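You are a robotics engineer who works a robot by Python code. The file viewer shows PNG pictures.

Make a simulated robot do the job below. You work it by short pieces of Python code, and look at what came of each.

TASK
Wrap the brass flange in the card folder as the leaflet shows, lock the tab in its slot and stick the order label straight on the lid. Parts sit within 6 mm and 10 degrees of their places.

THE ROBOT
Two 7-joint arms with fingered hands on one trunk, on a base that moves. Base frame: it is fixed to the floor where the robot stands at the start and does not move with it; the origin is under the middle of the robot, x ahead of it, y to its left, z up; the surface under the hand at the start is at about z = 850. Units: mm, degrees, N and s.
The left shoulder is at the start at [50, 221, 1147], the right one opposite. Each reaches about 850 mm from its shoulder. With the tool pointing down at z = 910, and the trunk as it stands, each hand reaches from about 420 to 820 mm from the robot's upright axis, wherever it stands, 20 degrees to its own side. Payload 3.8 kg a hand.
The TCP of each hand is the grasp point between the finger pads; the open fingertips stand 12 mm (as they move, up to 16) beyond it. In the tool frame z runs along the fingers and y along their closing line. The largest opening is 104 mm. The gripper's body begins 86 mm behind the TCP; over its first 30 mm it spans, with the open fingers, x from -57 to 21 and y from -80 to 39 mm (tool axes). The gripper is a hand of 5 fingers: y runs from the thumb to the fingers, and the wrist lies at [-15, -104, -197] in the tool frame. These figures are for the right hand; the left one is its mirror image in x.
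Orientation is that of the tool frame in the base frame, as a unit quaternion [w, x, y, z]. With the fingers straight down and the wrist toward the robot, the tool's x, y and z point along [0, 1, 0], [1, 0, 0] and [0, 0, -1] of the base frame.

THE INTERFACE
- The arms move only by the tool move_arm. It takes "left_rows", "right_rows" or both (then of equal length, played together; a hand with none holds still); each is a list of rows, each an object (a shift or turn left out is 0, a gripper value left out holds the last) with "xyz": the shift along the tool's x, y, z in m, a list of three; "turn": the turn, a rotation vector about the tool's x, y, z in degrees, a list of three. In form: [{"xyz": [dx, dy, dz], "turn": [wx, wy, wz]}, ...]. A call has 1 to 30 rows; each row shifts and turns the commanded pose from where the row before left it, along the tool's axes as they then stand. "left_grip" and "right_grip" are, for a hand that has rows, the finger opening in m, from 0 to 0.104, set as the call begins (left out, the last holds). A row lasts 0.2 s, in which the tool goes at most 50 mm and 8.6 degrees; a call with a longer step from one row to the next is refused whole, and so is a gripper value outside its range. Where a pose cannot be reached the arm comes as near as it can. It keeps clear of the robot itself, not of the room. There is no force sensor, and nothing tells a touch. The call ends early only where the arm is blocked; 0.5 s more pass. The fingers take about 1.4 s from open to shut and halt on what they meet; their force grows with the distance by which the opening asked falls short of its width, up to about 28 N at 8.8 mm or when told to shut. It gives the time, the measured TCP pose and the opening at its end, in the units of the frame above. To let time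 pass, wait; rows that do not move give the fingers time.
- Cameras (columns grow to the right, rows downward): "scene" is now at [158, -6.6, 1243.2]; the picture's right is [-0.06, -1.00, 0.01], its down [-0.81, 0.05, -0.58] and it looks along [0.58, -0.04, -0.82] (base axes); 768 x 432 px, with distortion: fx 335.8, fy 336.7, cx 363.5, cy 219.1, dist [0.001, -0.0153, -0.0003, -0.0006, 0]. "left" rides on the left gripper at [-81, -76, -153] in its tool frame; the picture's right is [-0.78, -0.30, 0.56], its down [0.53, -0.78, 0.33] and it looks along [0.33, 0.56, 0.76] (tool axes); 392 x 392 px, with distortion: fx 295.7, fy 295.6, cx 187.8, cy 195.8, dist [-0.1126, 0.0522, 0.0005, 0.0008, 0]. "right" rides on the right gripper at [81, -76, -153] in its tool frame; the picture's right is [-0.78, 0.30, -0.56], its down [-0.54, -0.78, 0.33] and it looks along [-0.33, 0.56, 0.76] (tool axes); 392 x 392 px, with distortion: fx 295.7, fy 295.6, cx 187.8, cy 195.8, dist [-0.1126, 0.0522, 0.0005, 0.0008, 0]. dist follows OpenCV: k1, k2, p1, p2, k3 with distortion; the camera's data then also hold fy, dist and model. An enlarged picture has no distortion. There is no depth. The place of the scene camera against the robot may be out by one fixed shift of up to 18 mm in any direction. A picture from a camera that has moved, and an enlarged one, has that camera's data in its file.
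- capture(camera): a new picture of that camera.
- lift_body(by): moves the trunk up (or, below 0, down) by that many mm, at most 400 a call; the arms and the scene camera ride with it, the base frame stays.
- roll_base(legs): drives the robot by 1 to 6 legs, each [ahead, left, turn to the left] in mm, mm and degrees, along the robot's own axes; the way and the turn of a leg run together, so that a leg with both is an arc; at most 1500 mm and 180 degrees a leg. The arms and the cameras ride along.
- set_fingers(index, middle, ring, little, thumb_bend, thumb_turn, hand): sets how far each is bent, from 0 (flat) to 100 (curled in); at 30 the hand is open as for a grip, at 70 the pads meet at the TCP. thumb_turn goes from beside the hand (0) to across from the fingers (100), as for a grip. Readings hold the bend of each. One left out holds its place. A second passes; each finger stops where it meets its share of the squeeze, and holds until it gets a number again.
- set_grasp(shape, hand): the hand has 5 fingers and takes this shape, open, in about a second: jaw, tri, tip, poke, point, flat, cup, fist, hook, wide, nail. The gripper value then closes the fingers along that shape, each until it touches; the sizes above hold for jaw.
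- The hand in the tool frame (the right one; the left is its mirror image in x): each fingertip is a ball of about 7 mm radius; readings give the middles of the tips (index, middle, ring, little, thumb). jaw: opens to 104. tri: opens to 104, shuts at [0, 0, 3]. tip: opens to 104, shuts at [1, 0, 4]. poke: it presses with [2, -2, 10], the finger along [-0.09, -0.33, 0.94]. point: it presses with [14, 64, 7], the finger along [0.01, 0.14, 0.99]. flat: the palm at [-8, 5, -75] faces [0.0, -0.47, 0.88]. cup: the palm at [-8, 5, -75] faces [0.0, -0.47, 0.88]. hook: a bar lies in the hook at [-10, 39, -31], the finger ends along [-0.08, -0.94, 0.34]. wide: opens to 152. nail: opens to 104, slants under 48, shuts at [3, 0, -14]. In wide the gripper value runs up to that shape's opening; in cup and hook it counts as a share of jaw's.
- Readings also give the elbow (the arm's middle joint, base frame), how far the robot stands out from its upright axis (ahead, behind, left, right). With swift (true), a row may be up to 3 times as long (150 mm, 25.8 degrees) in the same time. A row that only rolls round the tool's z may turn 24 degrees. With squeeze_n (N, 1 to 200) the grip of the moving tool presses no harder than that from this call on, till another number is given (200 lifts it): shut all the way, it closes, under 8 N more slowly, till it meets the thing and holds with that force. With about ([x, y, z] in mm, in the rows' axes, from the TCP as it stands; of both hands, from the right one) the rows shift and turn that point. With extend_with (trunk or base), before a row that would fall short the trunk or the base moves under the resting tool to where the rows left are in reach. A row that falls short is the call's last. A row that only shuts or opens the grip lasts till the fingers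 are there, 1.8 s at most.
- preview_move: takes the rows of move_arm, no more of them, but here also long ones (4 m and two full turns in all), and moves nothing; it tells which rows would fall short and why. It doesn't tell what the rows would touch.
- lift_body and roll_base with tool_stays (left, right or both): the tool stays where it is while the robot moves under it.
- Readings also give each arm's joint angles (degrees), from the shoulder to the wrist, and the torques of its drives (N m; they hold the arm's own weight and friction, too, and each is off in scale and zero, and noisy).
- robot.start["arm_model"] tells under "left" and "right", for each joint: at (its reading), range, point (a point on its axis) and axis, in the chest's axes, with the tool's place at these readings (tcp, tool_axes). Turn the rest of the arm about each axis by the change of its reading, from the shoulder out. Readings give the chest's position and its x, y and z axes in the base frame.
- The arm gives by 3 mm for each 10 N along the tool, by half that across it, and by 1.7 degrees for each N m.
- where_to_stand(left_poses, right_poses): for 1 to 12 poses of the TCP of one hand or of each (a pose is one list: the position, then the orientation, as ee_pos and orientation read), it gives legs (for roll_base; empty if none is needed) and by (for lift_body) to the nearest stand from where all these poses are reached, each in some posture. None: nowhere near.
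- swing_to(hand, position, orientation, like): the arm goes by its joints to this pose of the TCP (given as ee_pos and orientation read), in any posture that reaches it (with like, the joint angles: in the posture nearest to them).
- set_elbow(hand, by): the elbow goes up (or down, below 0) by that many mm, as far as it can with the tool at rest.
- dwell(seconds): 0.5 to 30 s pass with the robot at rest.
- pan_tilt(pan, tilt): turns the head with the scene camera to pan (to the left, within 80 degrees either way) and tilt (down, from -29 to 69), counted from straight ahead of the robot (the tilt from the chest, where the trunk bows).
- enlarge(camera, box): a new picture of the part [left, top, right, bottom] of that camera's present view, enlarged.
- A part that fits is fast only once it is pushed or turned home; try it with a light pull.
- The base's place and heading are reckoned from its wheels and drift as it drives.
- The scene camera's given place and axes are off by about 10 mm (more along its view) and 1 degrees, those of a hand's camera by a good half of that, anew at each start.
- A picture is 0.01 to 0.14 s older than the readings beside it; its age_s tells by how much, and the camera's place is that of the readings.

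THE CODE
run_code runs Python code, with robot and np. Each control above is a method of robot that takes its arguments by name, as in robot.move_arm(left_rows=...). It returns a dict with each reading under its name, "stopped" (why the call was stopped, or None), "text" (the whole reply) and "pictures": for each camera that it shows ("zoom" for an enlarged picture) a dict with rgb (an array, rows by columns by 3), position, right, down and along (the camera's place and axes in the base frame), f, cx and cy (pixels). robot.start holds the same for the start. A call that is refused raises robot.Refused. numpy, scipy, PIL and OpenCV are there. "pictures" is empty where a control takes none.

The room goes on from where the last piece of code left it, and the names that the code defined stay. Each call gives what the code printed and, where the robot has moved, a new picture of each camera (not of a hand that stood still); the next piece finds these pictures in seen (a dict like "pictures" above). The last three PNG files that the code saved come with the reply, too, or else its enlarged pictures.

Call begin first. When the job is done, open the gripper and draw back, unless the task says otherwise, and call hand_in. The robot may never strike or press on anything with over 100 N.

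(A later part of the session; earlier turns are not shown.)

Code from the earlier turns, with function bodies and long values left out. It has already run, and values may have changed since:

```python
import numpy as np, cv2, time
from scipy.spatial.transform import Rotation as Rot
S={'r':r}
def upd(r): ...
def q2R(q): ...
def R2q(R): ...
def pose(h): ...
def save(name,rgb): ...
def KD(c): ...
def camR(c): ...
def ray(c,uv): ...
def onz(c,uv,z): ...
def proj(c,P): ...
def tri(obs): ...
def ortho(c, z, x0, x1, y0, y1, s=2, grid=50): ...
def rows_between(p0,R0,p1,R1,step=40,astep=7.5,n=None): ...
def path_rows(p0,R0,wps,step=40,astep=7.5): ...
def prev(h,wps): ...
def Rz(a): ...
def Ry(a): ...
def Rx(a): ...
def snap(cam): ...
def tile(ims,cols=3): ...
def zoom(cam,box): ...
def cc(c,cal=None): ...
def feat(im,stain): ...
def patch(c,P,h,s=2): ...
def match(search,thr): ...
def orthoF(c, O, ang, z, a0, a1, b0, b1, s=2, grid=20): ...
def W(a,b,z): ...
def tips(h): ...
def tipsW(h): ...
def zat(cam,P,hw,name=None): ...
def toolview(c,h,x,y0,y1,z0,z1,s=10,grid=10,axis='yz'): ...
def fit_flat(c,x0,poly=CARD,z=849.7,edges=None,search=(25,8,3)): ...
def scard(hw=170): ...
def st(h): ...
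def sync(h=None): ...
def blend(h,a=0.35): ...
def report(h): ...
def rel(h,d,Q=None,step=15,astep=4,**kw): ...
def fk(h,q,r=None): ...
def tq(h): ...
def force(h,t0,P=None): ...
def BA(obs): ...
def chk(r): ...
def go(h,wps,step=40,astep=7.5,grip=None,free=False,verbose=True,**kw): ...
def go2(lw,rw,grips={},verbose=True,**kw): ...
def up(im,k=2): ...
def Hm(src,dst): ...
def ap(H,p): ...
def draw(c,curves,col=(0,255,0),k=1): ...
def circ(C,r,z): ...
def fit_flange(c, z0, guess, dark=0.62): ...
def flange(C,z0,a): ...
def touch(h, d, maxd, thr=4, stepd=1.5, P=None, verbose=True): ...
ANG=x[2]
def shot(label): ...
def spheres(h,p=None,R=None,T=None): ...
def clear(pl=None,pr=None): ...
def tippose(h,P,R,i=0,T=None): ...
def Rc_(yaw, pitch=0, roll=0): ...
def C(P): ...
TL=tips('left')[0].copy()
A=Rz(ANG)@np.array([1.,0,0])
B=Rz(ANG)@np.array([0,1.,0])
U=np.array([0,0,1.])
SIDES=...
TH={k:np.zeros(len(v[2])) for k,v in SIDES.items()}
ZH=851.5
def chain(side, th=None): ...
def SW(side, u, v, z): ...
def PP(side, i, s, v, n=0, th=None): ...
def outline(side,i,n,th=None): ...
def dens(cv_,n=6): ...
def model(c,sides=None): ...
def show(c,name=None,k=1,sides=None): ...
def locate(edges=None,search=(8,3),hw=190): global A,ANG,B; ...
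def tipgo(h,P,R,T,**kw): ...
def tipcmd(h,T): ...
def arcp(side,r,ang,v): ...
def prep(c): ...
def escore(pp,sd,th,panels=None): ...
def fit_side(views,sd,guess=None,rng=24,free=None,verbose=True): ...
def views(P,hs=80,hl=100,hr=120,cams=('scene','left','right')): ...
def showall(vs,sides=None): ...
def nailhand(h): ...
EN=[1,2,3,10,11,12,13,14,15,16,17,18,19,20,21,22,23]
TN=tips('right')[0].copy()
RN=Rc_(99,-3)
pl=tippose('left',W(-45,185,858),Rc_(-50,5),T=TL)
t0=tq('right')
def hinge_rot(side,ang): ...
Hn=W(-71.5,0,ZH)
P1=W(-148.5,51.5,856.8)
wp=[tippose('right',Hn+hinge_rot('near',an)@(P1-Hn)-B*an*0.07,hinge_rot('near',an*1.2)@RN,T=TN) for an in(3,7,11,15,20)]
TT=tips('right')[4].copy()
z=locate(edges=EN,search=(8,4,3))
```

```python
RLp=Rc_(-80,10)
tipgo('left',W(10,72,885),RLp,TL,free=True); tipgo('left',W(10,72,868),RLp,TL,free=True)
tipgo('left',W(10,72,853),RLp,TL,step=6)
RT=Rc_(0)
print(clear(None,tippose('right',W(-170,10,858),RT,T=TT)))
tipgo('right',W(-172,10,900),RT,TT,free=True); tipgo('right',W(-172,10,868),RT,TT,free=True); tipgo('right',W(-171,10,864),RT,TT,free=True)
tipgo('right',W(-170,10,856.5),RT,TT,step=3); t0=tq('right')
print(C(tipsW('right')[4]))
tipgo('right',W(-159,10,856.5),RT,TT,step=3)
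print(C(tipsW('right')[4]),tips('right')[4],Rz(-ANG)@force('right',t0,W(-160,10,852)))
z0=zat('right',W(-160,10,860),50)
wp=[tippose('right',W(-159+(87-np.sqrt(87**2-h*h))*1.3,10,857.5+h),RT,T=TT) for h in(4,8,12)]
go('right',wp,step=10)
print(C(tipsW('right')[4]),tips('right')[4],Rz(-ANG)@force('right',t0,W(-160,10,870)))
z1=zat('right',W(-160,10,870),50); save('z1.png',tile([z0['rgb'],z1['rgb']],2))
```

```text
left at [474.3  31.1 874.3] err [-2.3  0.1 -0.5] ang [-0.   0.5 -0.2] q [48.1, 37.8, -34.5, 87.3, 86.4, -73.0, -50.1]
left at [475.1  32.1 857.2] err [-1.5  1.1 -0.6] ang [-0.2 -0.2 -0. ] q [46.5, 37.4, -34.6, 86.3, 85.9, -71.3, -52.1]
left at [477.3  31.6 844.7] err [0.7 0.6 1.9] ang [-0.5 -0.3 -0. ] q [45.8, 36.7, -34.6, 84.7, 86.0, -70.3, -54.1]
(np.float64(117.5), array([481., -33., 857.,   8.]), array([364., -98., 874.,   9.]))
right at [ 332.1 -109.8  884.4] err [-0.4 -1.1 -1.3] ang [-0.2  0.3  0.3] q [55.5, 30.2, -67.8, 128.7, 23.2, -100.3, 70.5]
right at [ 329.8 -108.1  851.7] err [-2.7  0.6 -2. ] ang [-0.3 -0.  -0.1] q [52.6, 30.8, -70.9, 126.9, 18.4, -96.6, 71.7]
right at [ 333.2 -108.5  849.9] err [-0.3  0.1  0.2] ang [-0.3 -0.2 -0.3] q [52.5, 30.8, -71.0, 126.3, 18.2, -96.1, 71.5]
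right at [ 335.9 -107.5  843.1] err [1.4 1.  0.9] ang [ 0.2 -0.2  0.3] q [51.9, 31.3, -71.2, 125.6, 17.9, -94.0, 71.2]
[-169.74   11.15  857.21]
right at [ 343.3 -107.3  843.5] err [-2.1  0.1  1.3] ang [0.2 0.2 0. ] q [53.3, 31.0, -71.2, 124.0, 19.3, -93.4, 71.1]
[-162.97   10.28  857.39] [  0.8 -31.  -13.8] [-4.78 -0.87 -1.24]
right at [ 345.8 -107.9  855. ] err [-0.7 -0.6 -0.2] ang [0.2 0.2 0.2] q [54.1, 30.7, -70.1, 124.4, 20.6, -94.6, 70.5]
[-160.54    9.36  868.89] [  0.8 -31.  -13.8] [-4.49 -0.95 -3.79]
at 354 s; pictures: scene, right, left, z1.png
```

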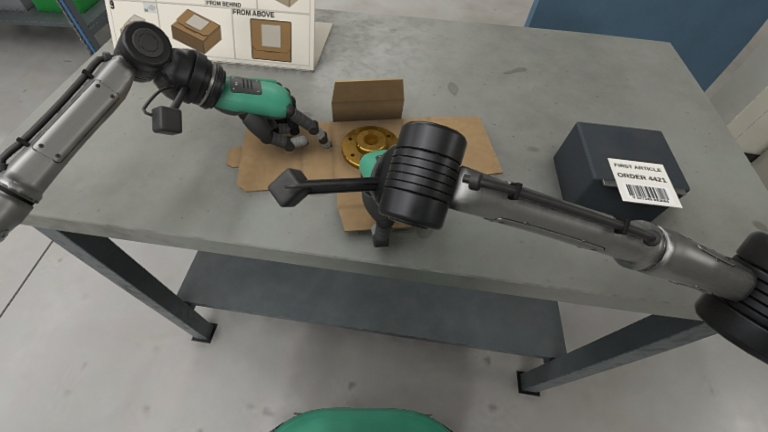

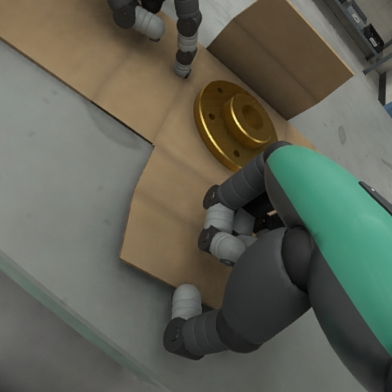

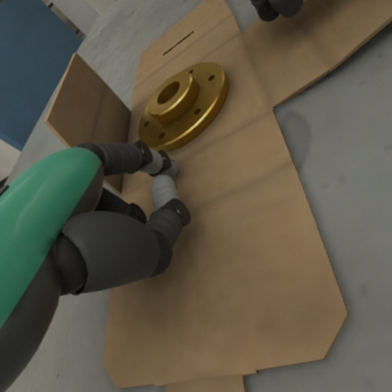

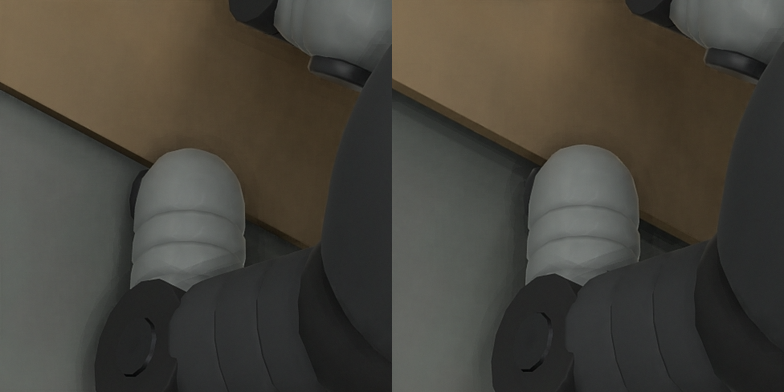

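```python
def nailarc(side,R,an,v,pre,dz=0,out=5.0,up=7.3):
    # ball centre for a nail on the end edge at chord angle an
    t=np.radians(an); return SW(side,SIDES[side][1]+R*np.cos(t)+out-pre,v,ZH-1.0+R*np.sin(t)+up+dz)
wp=[tippose('right',nailarc('near',86.5,an,10,5.0+an*0.03,dz=-an*0.05),RT,T=TT) for an in(12,16,20,25,30)]
go('right',wp,step=10)
print(C(tipsW('right')[4]),tips('right')[4],Rz(-ANG)@force('right',t0,W(-160,10,870)))
z0=zat('right',tipsW('right')[4],50)
wp=[tippose('right',nailarc('near',86.5,an,10,5.0+an*0.03,dz=-an*0.08),RT,T=TT) for an in(35,40,45,50)]
go('right',wp,step=10)
print(C(tipsW('right')[4]),tips('right')[4],Rz(-ANG)@force('right',t0,W(-160,10,870)))
z1=zat('right',tipsW('right')[4],50); save('z1.png',tile([z0['rgb'],z1['rgb']],2))
```

```text
right at [ 356.3 -106.4  885.8] err [-2.6 -0.2  0.5] ang [0.1 0.3 0.2] q [56.9, 29.0, -66.5, 123.9, 24.6, -97.6, 68.2]
[-150.91   10.36  899.58] [  1.3 -32.  -13.6] [-4.92 -0.59 -1.61]
right at [ 381.2 -103.3  907.2] err [2.5 1.  1.4] ang [0.2 0.3 0. ] q [59.7, 27.1, -63.8, 120.4, 27.4, -98.1, 65.6]
[-123.94   10.58  922.12] [  0.7 -30.1 -14.8] [-0.21 -0.41 -3.97]
at 357 s; pictures: scene, right, left, z1.png
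```

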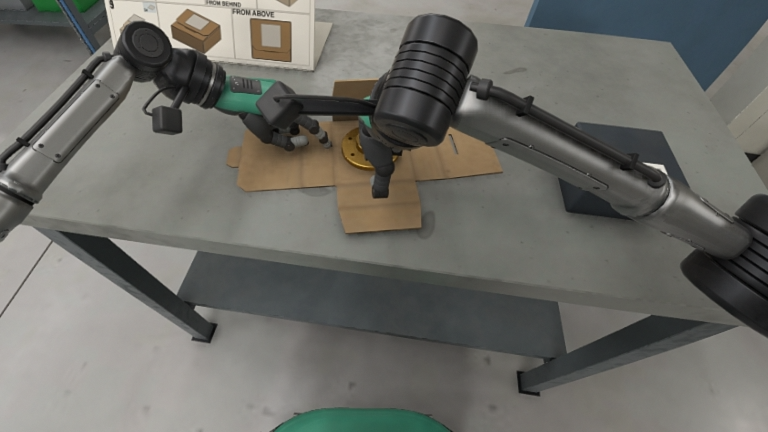

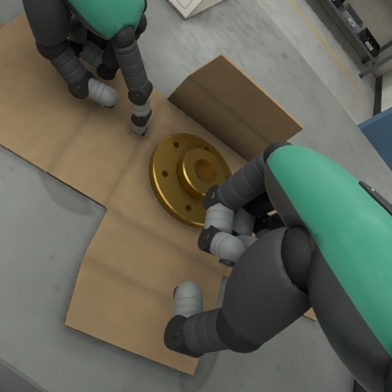

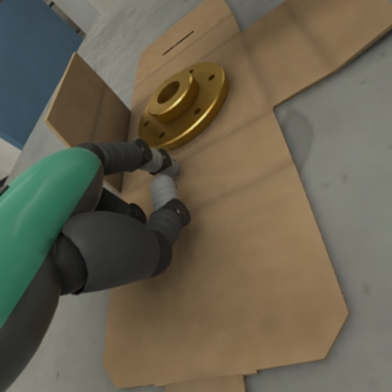

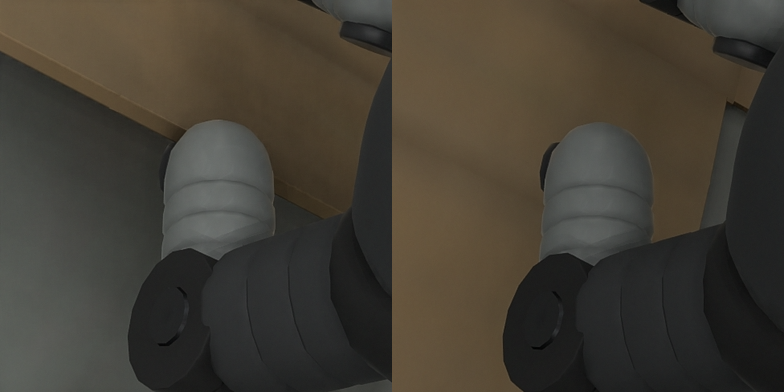

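```python
rel('right',U*30-B*90,Rz(25),free=True)
z=locate(edges=[1,2,3,10,11,12,13,14,20,21,22,23],search=(4,3))
vs=views(W(-115,0,860)); fit_side(vs,'near',[10,3],rng=12); showall(vs,['near']); print(chain('near')[0])
```

```text
right at [ 389.3 -194.5  937. ] err [ 2.2 -0.6  1.2] ang [0.1 0.2 0. ] q [58.2, 50.3, -52.0, 126.0, 53.0, -77.2, 33.4]
fit [ 477.67 -104.57    5.79] n 90 / 154 med 0.21551633515400365
near [-3.   8.5] score 113
[array([ 71.5, 851.5]), array([114.44, 849.25]), array([158.24, 853.47])]
at 359 s; pictures: scene, right, left, zs0.png, zh.png
```

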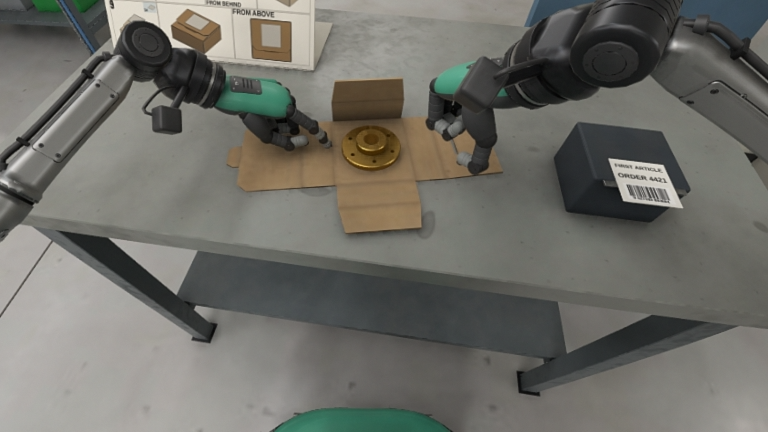

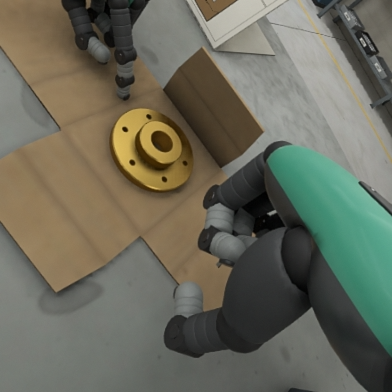

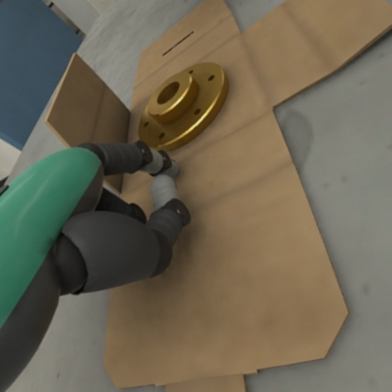

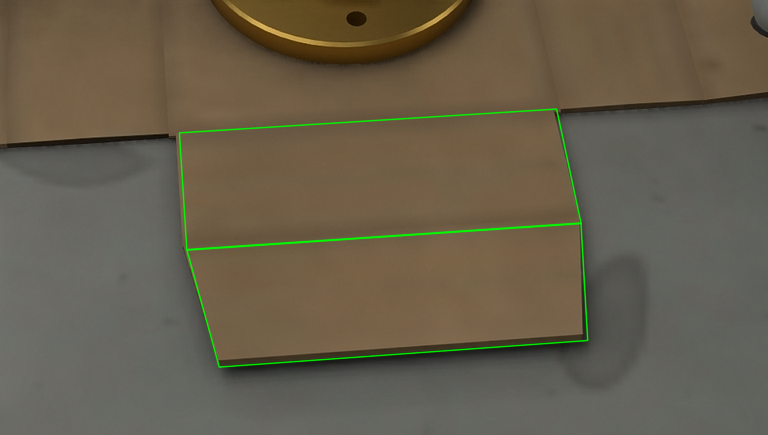

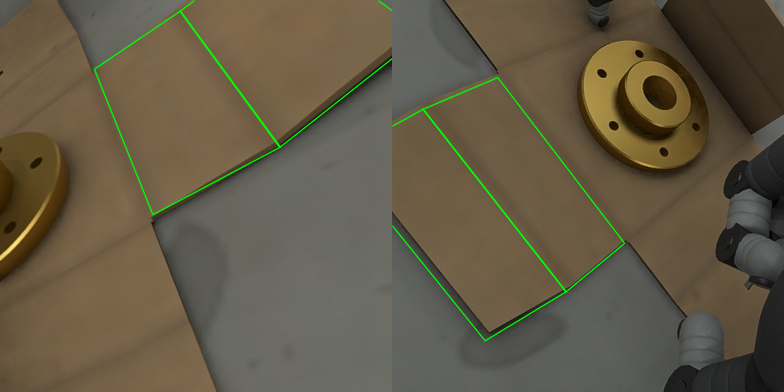

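```python
RT=Rc_(0)
tipgo('right',W(-176,5,910),RT,TT,free=True); tipgo('right',W(-175,5,866),RT,TT,free=True)
tipgo('right',W(-174,5,856.5),RT,TT,step=4); t0=tq('right')
tipgo('right',W(-161,5,856.5),RT,TT,step=3)
print(C(tipsW('right')[4]),tips('right')[4],Rz(-ANG)@force('right',t0,W(-160,10,852)))
z0=zat('right',tipsW('right')[4],50)
wp=[tippose('right',nailarc('near',86.5,an,5,4+an*0.08,out=7.5,up=0.5,dz=-an*0.12),RT,T=TT) for an in(9,14,20,26,32)]
go('right',wp,step=10)
print(C(tipsW('right')[4]),tips('right')[4],Rz(-ANG)@force('right',t0,W(-160,10,870)))
z1=zat('right',tipsW('right')[4],50); save('z1.png',tile([z0['rgb'],z1['rgb']],2))
```

```text
right at [ 331.9 -113.5  896.1] err [0.8 1.7 0.4] ang [ 0.2  0.  -0. ] q [56.2, 30.8, -66.5, 130.1, 24.6, -101.0, 70.1]
right at [ 333.2 -114.6  850.8] err [ 1.1  0.5 -0.9] ang [0.  0.  0.2] q [52.1, 32.8, -70.0, 127.6, 19.3, -94.7, 70.5]
right at [ 332.  -115.7  842.4] err [-1.1 -0.7  0.2] ang [-0.1 -0.1  0.2] q [51.4, 33.0, -70.6, 126.9, 18.2, -93.6, 70.6]
right at [ 344.3 -115.2  843.8] err [-1.7 -1.5  1.6] ang [ 0.1  0.1 -0.2] q [52.9, 32.3, -70.6, 124.6, 19.5, -92.7, 70.5]
[-163.84    3.65  858.64] [  0.7 -30.1 -14.8] [-3.01  0.2  -0.3 ]
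right at [ 358.8 -111.7  880.7] err [-2.3  0.5  2. ] ang [ 0.1  0.2 -0. ] q [56.2, 30.3, -66.6, 124.1, 24.2, -96.2, 67.9]
[-149.52    5.58  895.13] [  0.7 -30.6 -14.3] [-5.12 -0.45 -0.12]
at 365 s; pictures: scene, right, left, z1.png
```

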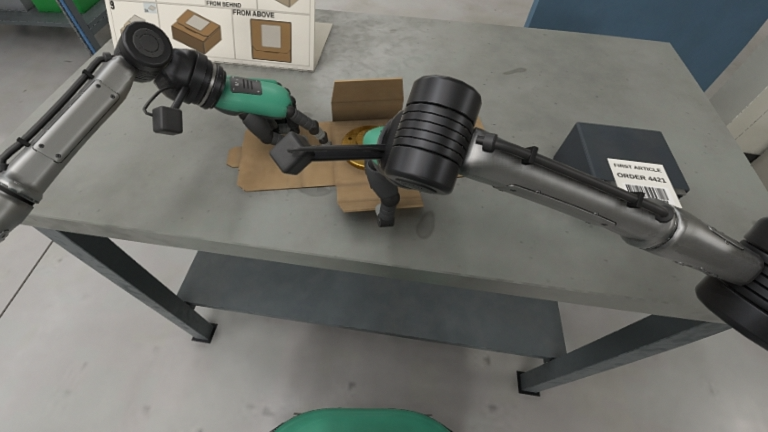

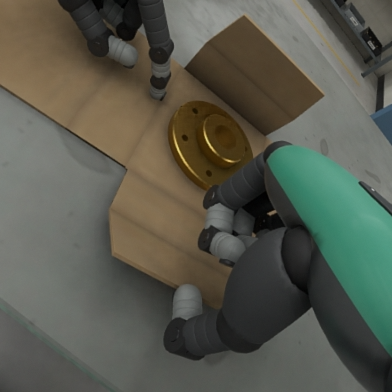

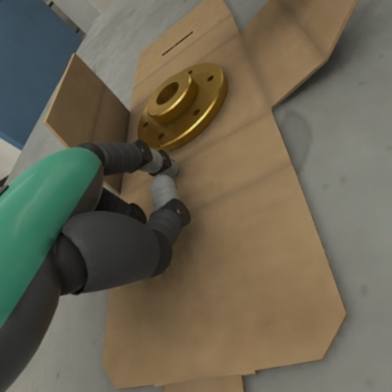

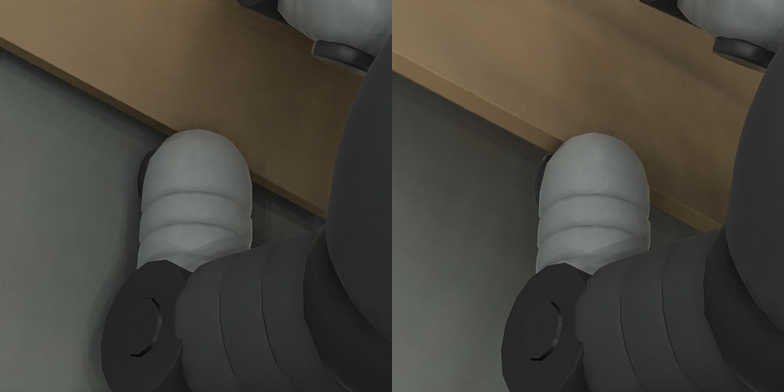

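```python
print(C(tipcmd('right',TT)))
wp=[tippose('right',arcp('near',r_,an,5),RT,T=TT) for r_,an in[(87,34),(87,40),(86,46),(84,52),(82,58)]]
go('right',wp,step=10)
print(C(tipsW('right')[4]),tips('right')[4],Rz(-ANG)@force('right',t0,W(-160,10,870)))
vs=views(W(-110,0,890),hr=130); fit_side(vs,'near',[45,30],rng=24); showall(vs,['near'])
```

```text
[-145.8    5.   893. ]
right at [ 390.9 -109.2  909. ] err [-0.9 -0.2  2.3] ang [-0.1  0.4  0.1] q [60.1, 27.6, -63.0, 119.0, 28.3, -96.8, 63.9]
[-117.78    4.43  924.42] [  0.3 -31.1 -15.2] [-2.51  0.31 -1.72]
near [30.5 21.5] score 122
at 366 s; pictures: scene, right, left, zs0.png, zh.png
```

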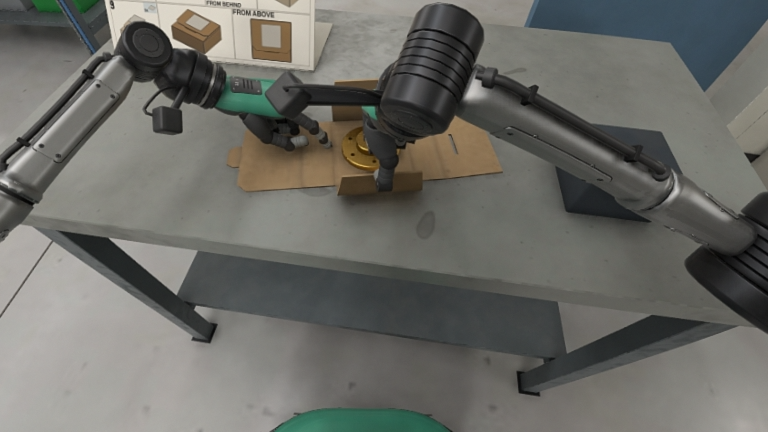

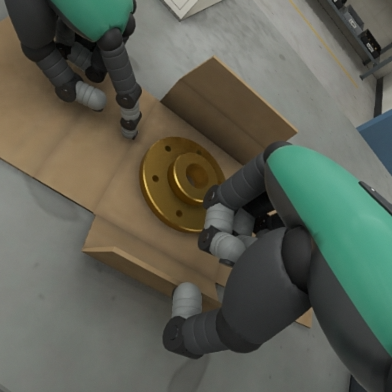

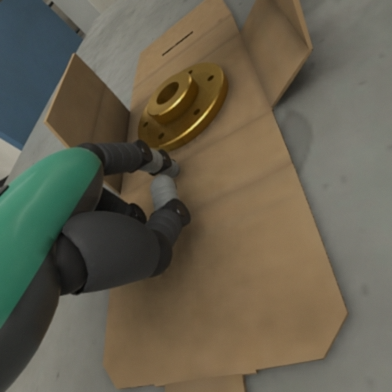

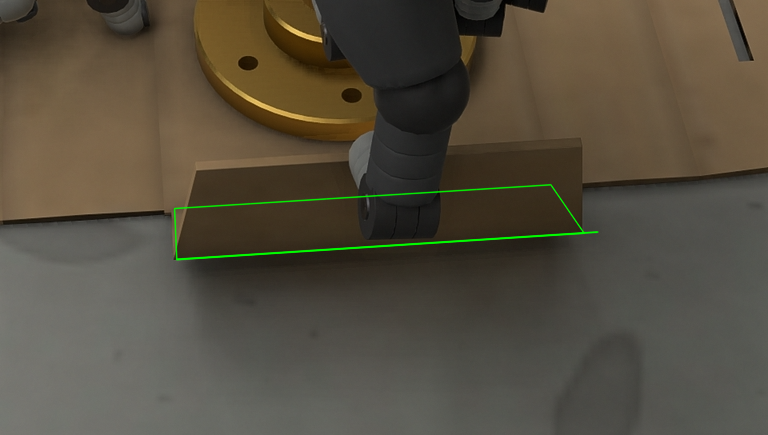

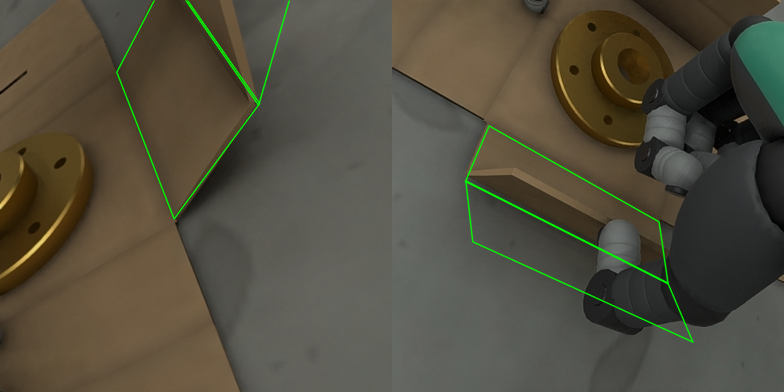

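```python
go('right',[tippose('right',arcp('near',r_,an,5),RT,T=TT) for r_,an in[(90,52),(97,44),(104,34),(104,22)]],step=10); upd(robot.dwell(seconds=0.5))
z=locate(edges=[1,2,3,10,11,12,13,14,20,21,22,23],search=(4,3))
vs=views(W(-115,0,870),hr=130); fit_side(vs,'near',[10,30],rng=14); showall(vs,['near']); print(chain('near')[0])
```

```text
right at [ 338.4 -114.1  877.8] err [-0.7  0.3  1.6] ang [ 0.1  0.2 -0. ] q [54.9, 31.4, -67.7, 127.8, 22.8, -97.9, 69.7]
fit [ 478.29 -104.41    6.07] n 47 / 154 med 0.13986555874224732
near [ 7.5 25. ] score 91
[array([ 71.5, 851.5]), array([114.13, 857.11]), array([151.24, 880.75])]
at 369 s; pictures: scene, right, left, zs0.png, zh.png
```

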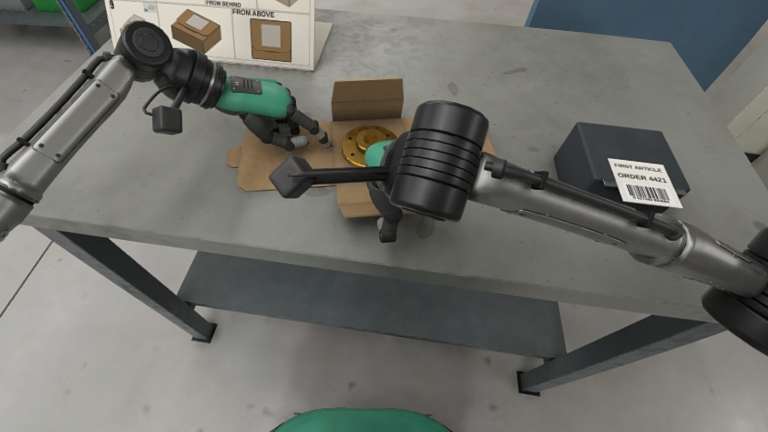

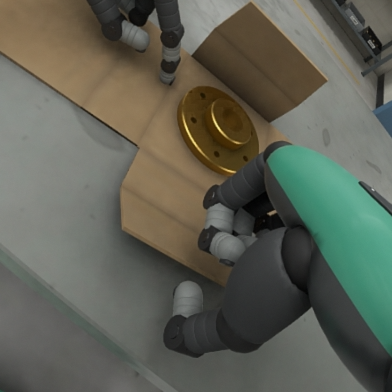

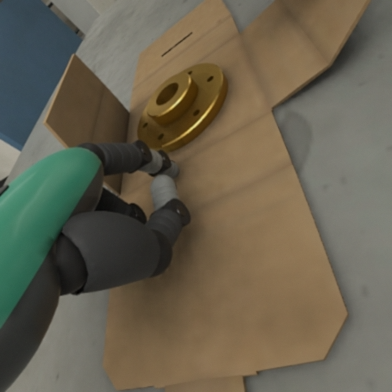

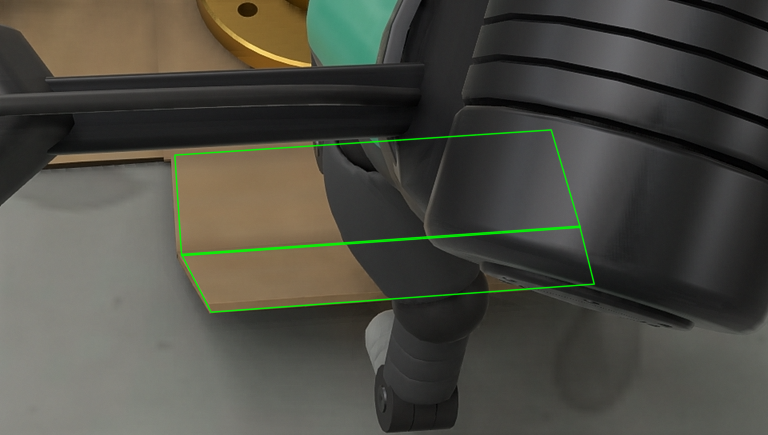

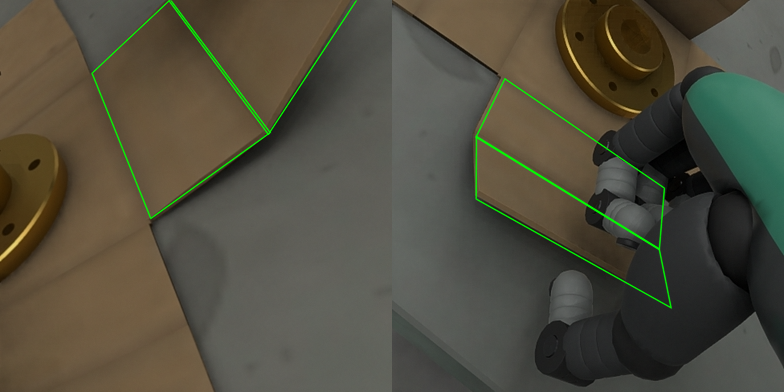

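```python
upd(robot.set_fingers(thumb_bend=58,thumb_turn=97,hand='right')); upd(robot.dwell(seconds=1)); print(tips('right')); TT=tips('right')[4].copy()
rel('left',U*25+B*15,free=True,verbose=False)
RT=Rc_(0); RT2=Rc_(20)
tipgo('right',W(-170,0,868),RT,TT,free=True); t0=tq('right')
wp=[tippose('right',W(-155,0,870),RT,T=TT)]+[tippose('right',PP('near',1,s,0,-9.3,[w,38]),Rc_(min(20,w/3)),T=TT) for w,s in[(12,38),(22,36),(32,34),(42,32),(52,30),(62,29),(72,28),(82,27),(92,26),(100,25)]]
go('right',wp,step=10)
print(C(tipsW('right')[4]),tips('right')[4],Rz(-ANG)@force('right',t0))
vs=views(W(-60,0,885),hr=130); fit_side(vs,'near',[100,38],rng=14); showall(vs,['near'])
```

```text
[[  4.8 -11.6 -48.8]
 [ -8.8  -3.9 -47.8]
 [-25.5  -7.1 -56.7]
 [-37.6  -8.6 -62.3]
 [ -2.8 -25.5   6.2]]
right at [ 334.5 -118.5  875.9] err [ 0.2 -1.6  1.7] ang [-0.   0.2  0.1] q [54.3, 32.5, -67.8, 129.0, 22.6, -97.6, 69.6]
right at [448.5 -96.9 922.3] err [-0.1 -0.7 -1.4] ang [-0.2  0.1 -0.1] q [65.6, 27.4, -60.6, 106.5, 41.7, -80.8, 39.3]
[-66.89 -10.62 916.66] [ -7.  -43.    5.8] [ 0.96  0.48 -3.43]
near [87.5 44. ] score 76
at 378 s; pictures: scene, right, left, zs0.png, zh.png
```

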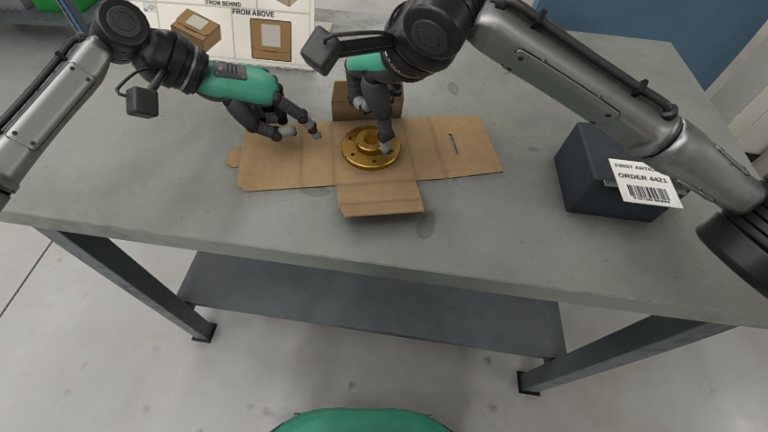

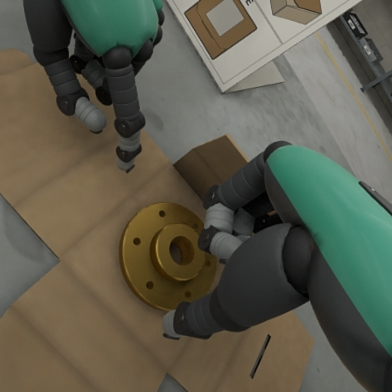

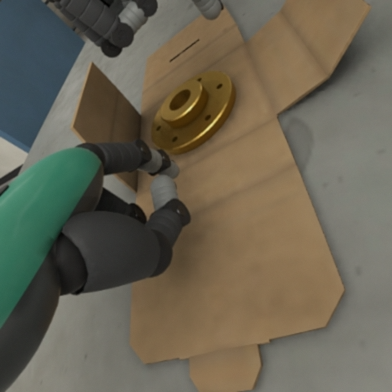

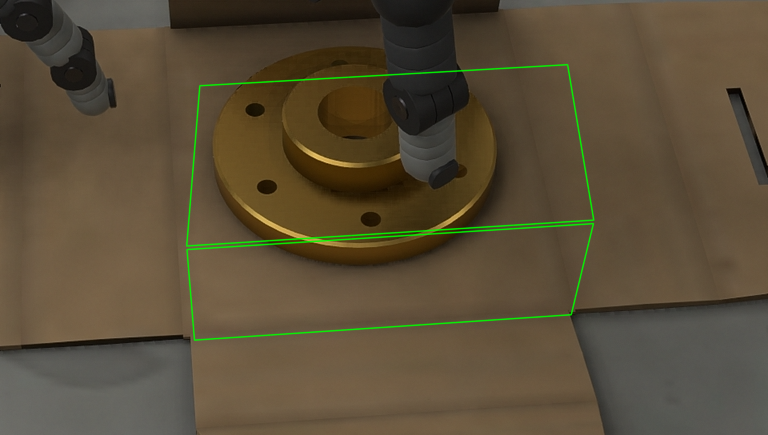

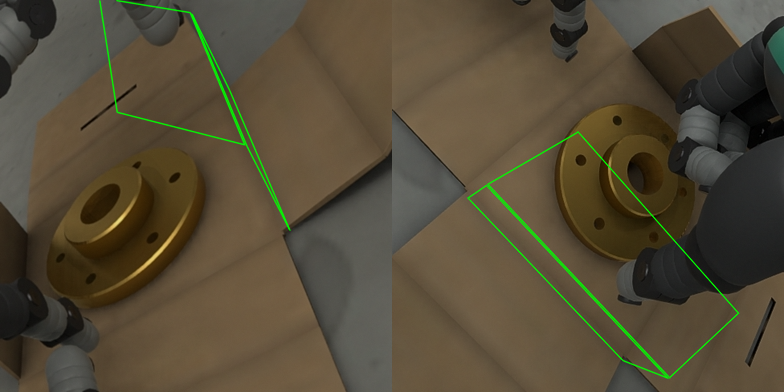

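```python
print(S['r']['right_bend'],S['r']['right_shape'],S['r']['right_finger_gap'])
upd(robot.dwell(seconds=1)); print(tips('right')[4])
rel('right',U*40-B*90,Rz(20),free=True)
z=locate(edges=[1,2,3,10,11,12,13,14,20,21,22,23],search=(6,4,3))
vs=views(W(-105,0,870),hr=130); fit_side(vs,'near',[25,32],rng=16); showall(vs,['near']); print(chain('near')[0]); print(tips('right')[4])
```

```text
[95.0, 93.0, 95.0, 96.0, 34.0, 100.0] fingers 48.0
[ -7.  -43.    5.8]
right at [ 457.6 -186.1  963.2] err [-0.5 -0.4 -0.5] ang [-0.1  0.3 -0.1] q [66.7, 42.2, -51.5, 106.1, 67.7, -74.5, 6.5]
fit [ 477.95 -104.36    5.9 ] n 133 / 154 med 0.242881489866569
near [ 8.  45.5] score 86
[array([ 71.5, 851.5]), array([114.08, 857.48]), array([140.25, 892.85])]
[ -7.  -43.    5.8]
at 380 s; pictures: scene, right, zs0.png, zh.png
```

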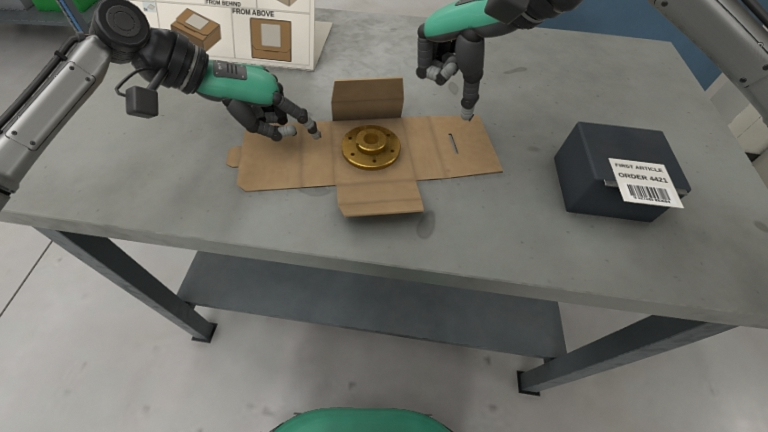

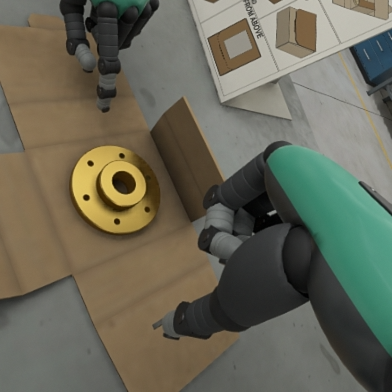

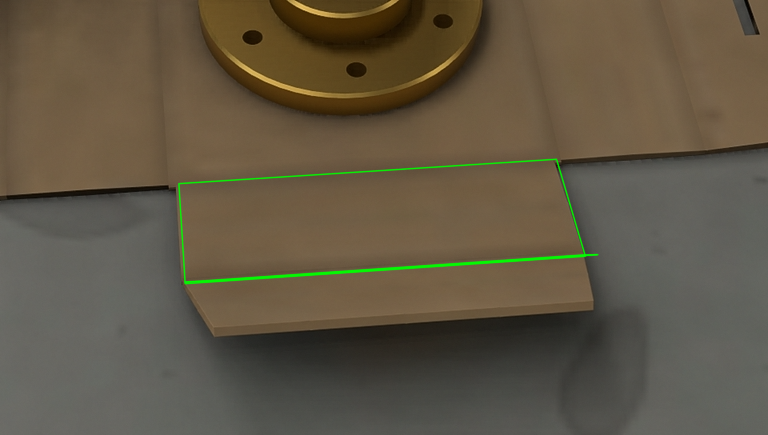

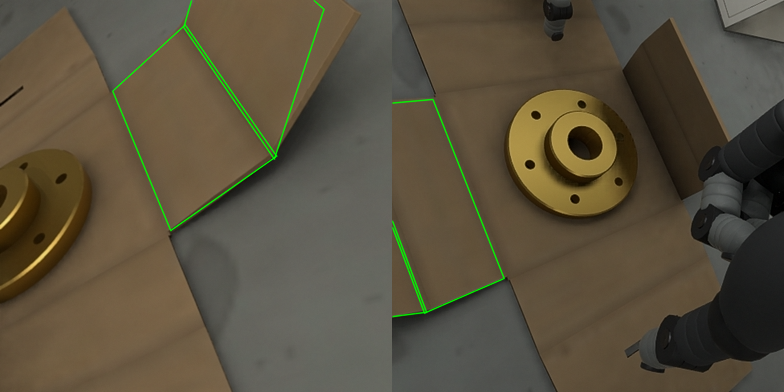

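```python
_es=escore
def escore(pp,sd,th,panels=None):
    s=0; cp=pp[0]['position']
    for i in (range(len(th)) if panels is None else panels):
        p=PP(sd,i,20,0,0,th); nrm=PP(sd,i,20,0,1,th)-p; d=(cp-p)/np.linalg.norm(cp-p)
        s+=_es(pp,sd,th,[i])*np.clip(abs(d@nrm)/0.12,0.5,1)
    return s
TH['near'][:]=[8,27]
TT=tips('right')[4].copy(); print(TT)
tipgo('right',W(-172,0,930),RT,TT,free=True); tipgo('right',W(-168,0,868),RT,TT,free=True); t0=tq('right')
wp=[tippose('right',W(-155,0,870),RT,T=TT)]+[tippose('right',PP('near',1,s,0,-9.3,[w,38]),Rc_(min(20,w/3)),T=TT) for w,s in[(12,38),(22,36),(32,34),(42,32)]]
go('right',wp,step=10)
print(C(tipsW('right')[4]),tips('right')[4],Rz(-ANG)@force('right',t0))
wp=[tippose('right',PP('near',1,s,0,-9.3,[w,38]),Rc_(min(20,w/3)),T=TT) for w,s in[(52,30),(62,29),(72,28),(82,27),(92,26),(100,25)]]
go('right',wp,step=10)
print(C(tipsW('right')[4]),tips('right')[4],Rz(-ANG)@force('right',t0))
vs=views(W(-60,0,885),hr=130); fit_side(vs,'near',[100,38],rng=14); showall(vs,['near'])
```

```text
[ -7.  -43.    5.8]
right at [ 348.  -110.9  935.7] err [-0.9 -0.4 -0.1] ang [ 0.  -0.2  0.1] q [63.4, 29.3, -64.8, 128.3, 31.7, -103.3, 69.9]
right at [ 354.2 -109.6  874.5] err [1.3 0.5 0.7] ang [ 0.  -0.2  0.1] q [57.9, 31.3, -69.9, 124.9, 24.2, -95.2, 70.2]
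right at [397.1 -95.2 917.8] err [-1.4  0.1  1.8] ang [-0.1  0.2  0. ] q [64.8, 29.9, -64.8, 117.0, 37.1, -86.9, 53.2]
[-131.65   -5.22  916.75] [ -9.3 -56.1   1.3] [-0.37 -0.23 -1.13]
right at [463.5 -84.3 923.3] err [1.3 0.3 0. ] ang [-0.1  0.2 -0. ] q [68.6, 25.2, -62.9, 101.8, 42.7, -78.9, 39.3]
[-61.33  -7.35 922.85] [-10.3 -55.9   0.7] [ 0.32 -0.42 -3.72]
near [113.5  34.5] score 77
at 389 s; pictures: scene, right, zs0.png, zh.png
```

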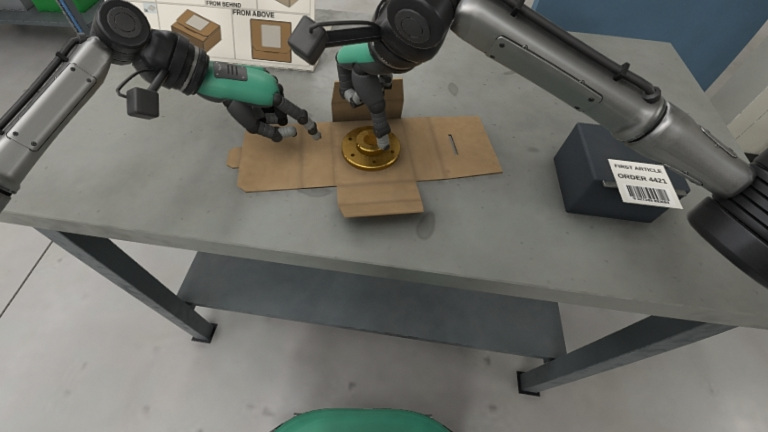

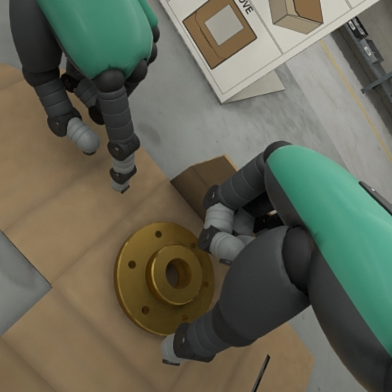

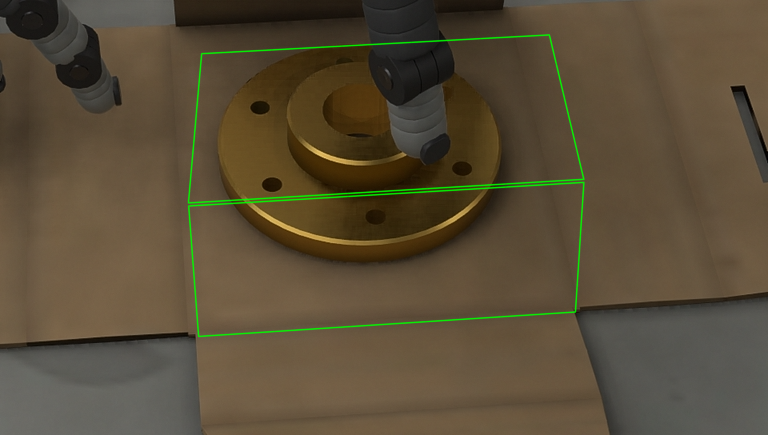

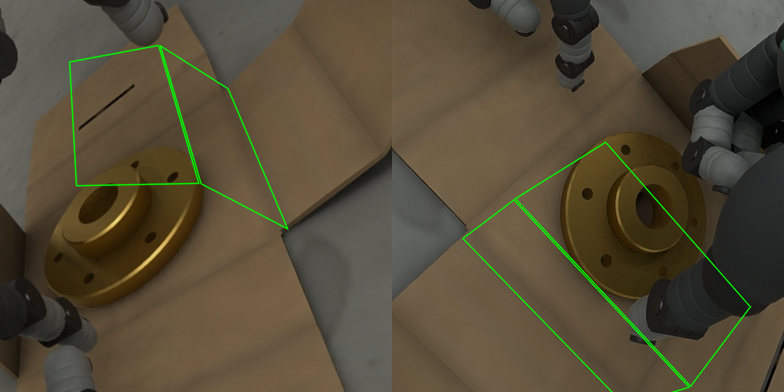

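```python
rel('right',U*30-A*60,free=True,verbose=False)
def thumbhand(h,g=0.05):
    upd(robot.set_grasp(shape='tip',hand=h)); upd(robot.dwell(seconds=1))
    chk(robot.move_arm(**{h+'_rows':[{}],h+'_grip':g}))
    upd(robot.set_fingers(index=95,hand=h)); upd(robot.dwell(seconds=1.5)); print(tips(h)); return tips(h)[4].copy()
TT=thumbhand('right')
z=locate(edges=[1,2,3,10,11,12,13,14,20,21,22,23],search=(6,4,3))
tipgo('right',W(-172,0,930),RT,TT,free=True); tipgo('right',W(-166,0,868),RT,TT,free=True); t0=tq('right')
print(tips('right')[4])
wp=[tippose('right',W(-155,0,870),RT,T=TT)]+[tippose('right',PP('near',1,s,0,-9.3,[w,34]),Rc_(min(20,w/3)),T=TT) for w,s in[(12,40),(22,38)]]
go('right',wp,step=10)
print(C(tipsW('right')[4]),tips('right')[4],Rz(-ANG)@force('right',t0))
vs=views(W(-120,0,880),hr=110); showall(vs,[])
```

```text
[[  4.1 -16.9 -34.5]
 [ -9.5  -3.6 -47.4]
 [-25.6  -7.2 -55.8]
 [-36.2  -7.8 -60.5]
 [  0.5 -34.7   2.9]]
fit [ 477.98 -104.53    5.94] n 141 / 154 med 0.25012280846740387
right at [ 341.5 -117.8  933.6] err [0.  1.4 0.7] ang [ 0.5 -0.1 -0.1] q [63.9, 32.0, -65.6, 130.3, 32.8, -102.1, 71.4]
right at [ 346.9 -118.4  873.8] err [-0.5  0.1  2.9] ang [-0.2 -0.1 -0.1] q [58.8, 33.3, -71.0, 126.7, 25.2, -95.0, 71.5]
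[  0.5 -34.7   2.9]
right at [ 371.2 -112.3  896.8] err [-1.1 -0.7 -0. ] ang [-0.1  0.1 -0.2] q [62.9, 33.5, -68.4, 123.3, 32.3, -89.9, 62.9]
[-141.5    -0.49  893.95] [  0.5 -34.7   2.9] [-2.32 -0.93  0.8 ]
at 401 s; pictures: scene, right, zs0.png, zh.png
```

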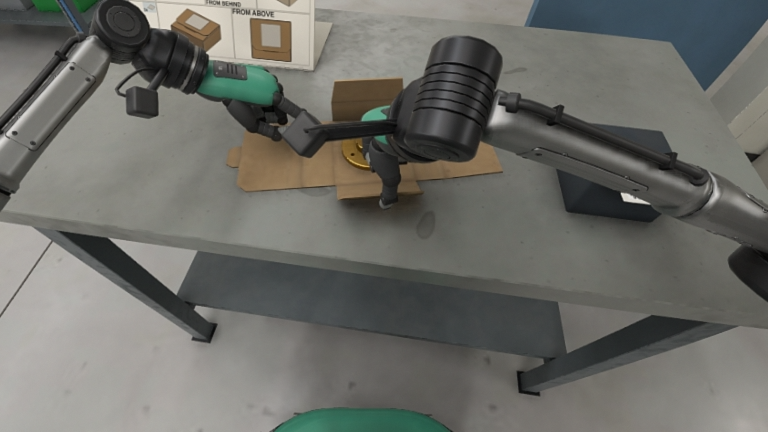

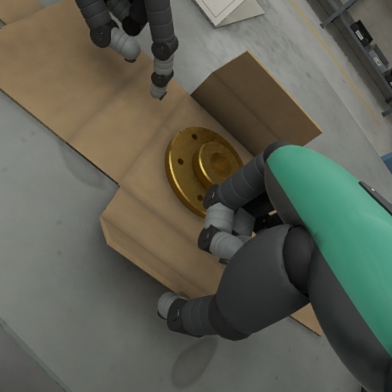

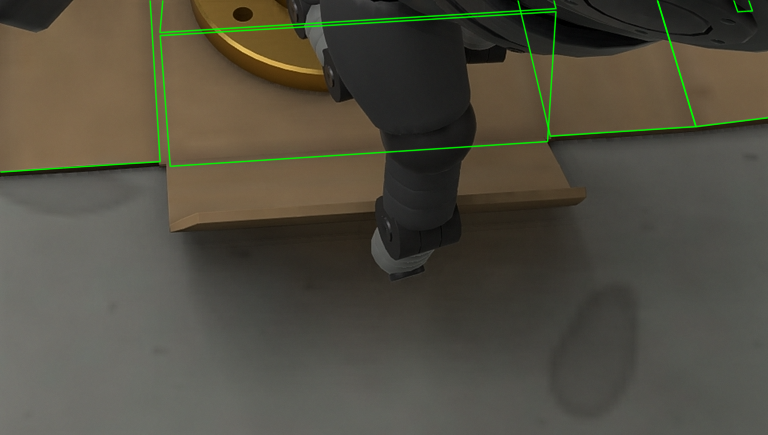

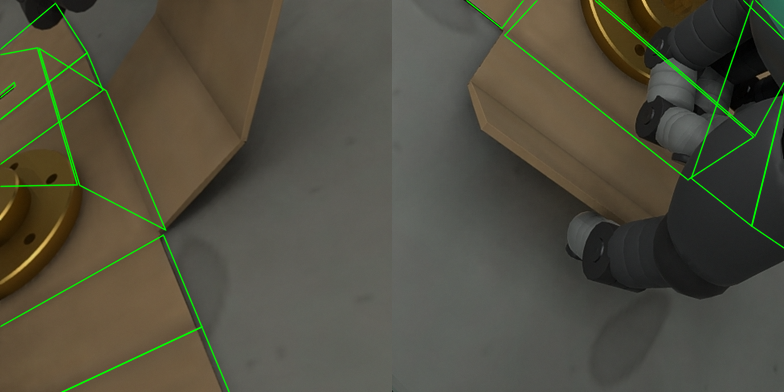

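```python
wp=[tippose('right',PP('near',1,s,0,-9.3,[w,38]),Rc_(min(20,w/3)),T=TT) for w,s in[(32,35),(42,32),(52,30),(62,28),(72,27),(82,26),(92,25),(100,24)]]
go('right',wp,step=10)
print(C(tipsW('right')[4]),tips('right')[4],Rz(-ANG)@force('right',t0))
vs=views(W(-60,0,885),hr=130); fit_side(vs,'near',[100,38],rng=14); showall(vs,['near'])
```

```text
right at [457.5 -94.5 918.7] err [ 0.2  0.7 -1. ] ang [-0.3  0.4 -0.1] q [69.0, 28.1, -64.3, 104.1, 43.9, -78.0, 40.4]
[-52.15   0.75 916.11] [  0.5 -34.7   2.9] [-1.12 -1.08 -0.75]
near [102.  37.] score 141
at 404 s; pictures: scene, right, zs0.png, zh.png
```

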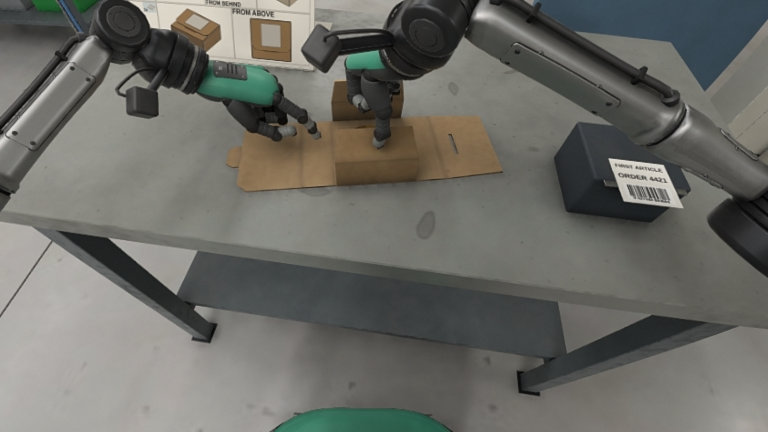

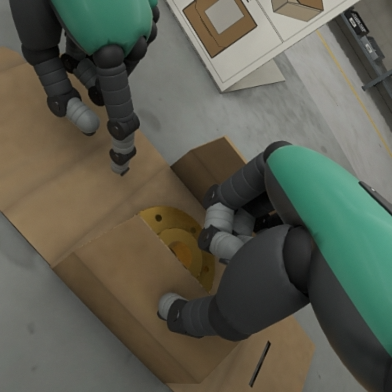

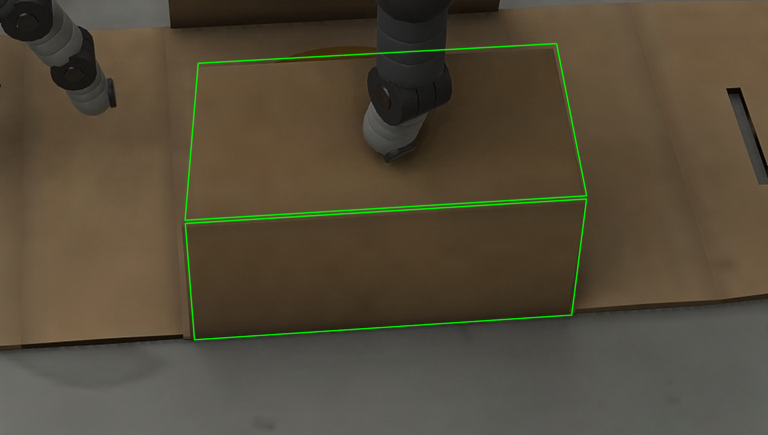

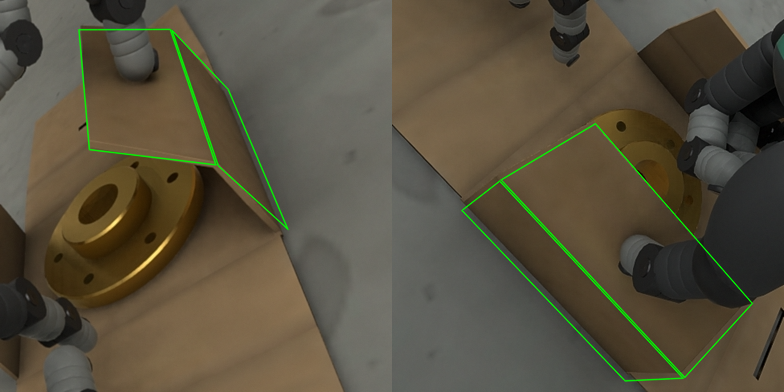

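```python
wp=[tippose('right',PP('near',1,s,0,-9.6,[w,39]),Rc_(y),T=TT) for w,s,y in[(108,23,15),(116,22,10),(124,21,5),(132,20,0),(138,20,0)]]
go('right',wp,step=10)
print(C(tipsW('right')[4]),tips('right')[4],Rz(-ANG)@force('right',t0))
vs=views(W(-40,0,880),hr=130); fit_side(vs,'near',[137,40],rng=8); showall(vs,['near'])
wp=[tippose('right',PP('near',1,24,0,-9.6-e,[w,33]),Rc_(y),T=TT) for w,e,y in[(125,0,0),(110,0,5),(95,3,10),(80,8,15),(70,15,20)]]
go('right',wp,step=12); upd(robot.dwell(seconds=0.6))
vs=views(W(-70,0,890),hr=130); fit_side(vs,'near',[88,28],rng=10); show(vs[0],'z2.png',sides=['near'])
```

```text
right at [ 492.9 -104.2  893.3] err [ 0.3 -0.7 -0.5] ang [-0.1  0.4  0.2] q [68.5, 22.7, -66.5, 95.8, 33.2, -82.7, 56.9]
[-19.84  -0.85 890.65] [  0.5 -34.7   2.9] [-0.59 -0.47 -1.19]
near [146.  27.] score 143
right at [ 404.2 -100.6  923. ] err [-1.   0.  -0.7] ang [-0.3  0.2 -0.1] q [67.1, 32.8, -64.9, 116.4, 42.7, -82.0, 46.7]
near [83.5 22.5] score 100
at 408 s; pictures: scene, right, zs0.png, zh.png, z2.png
```

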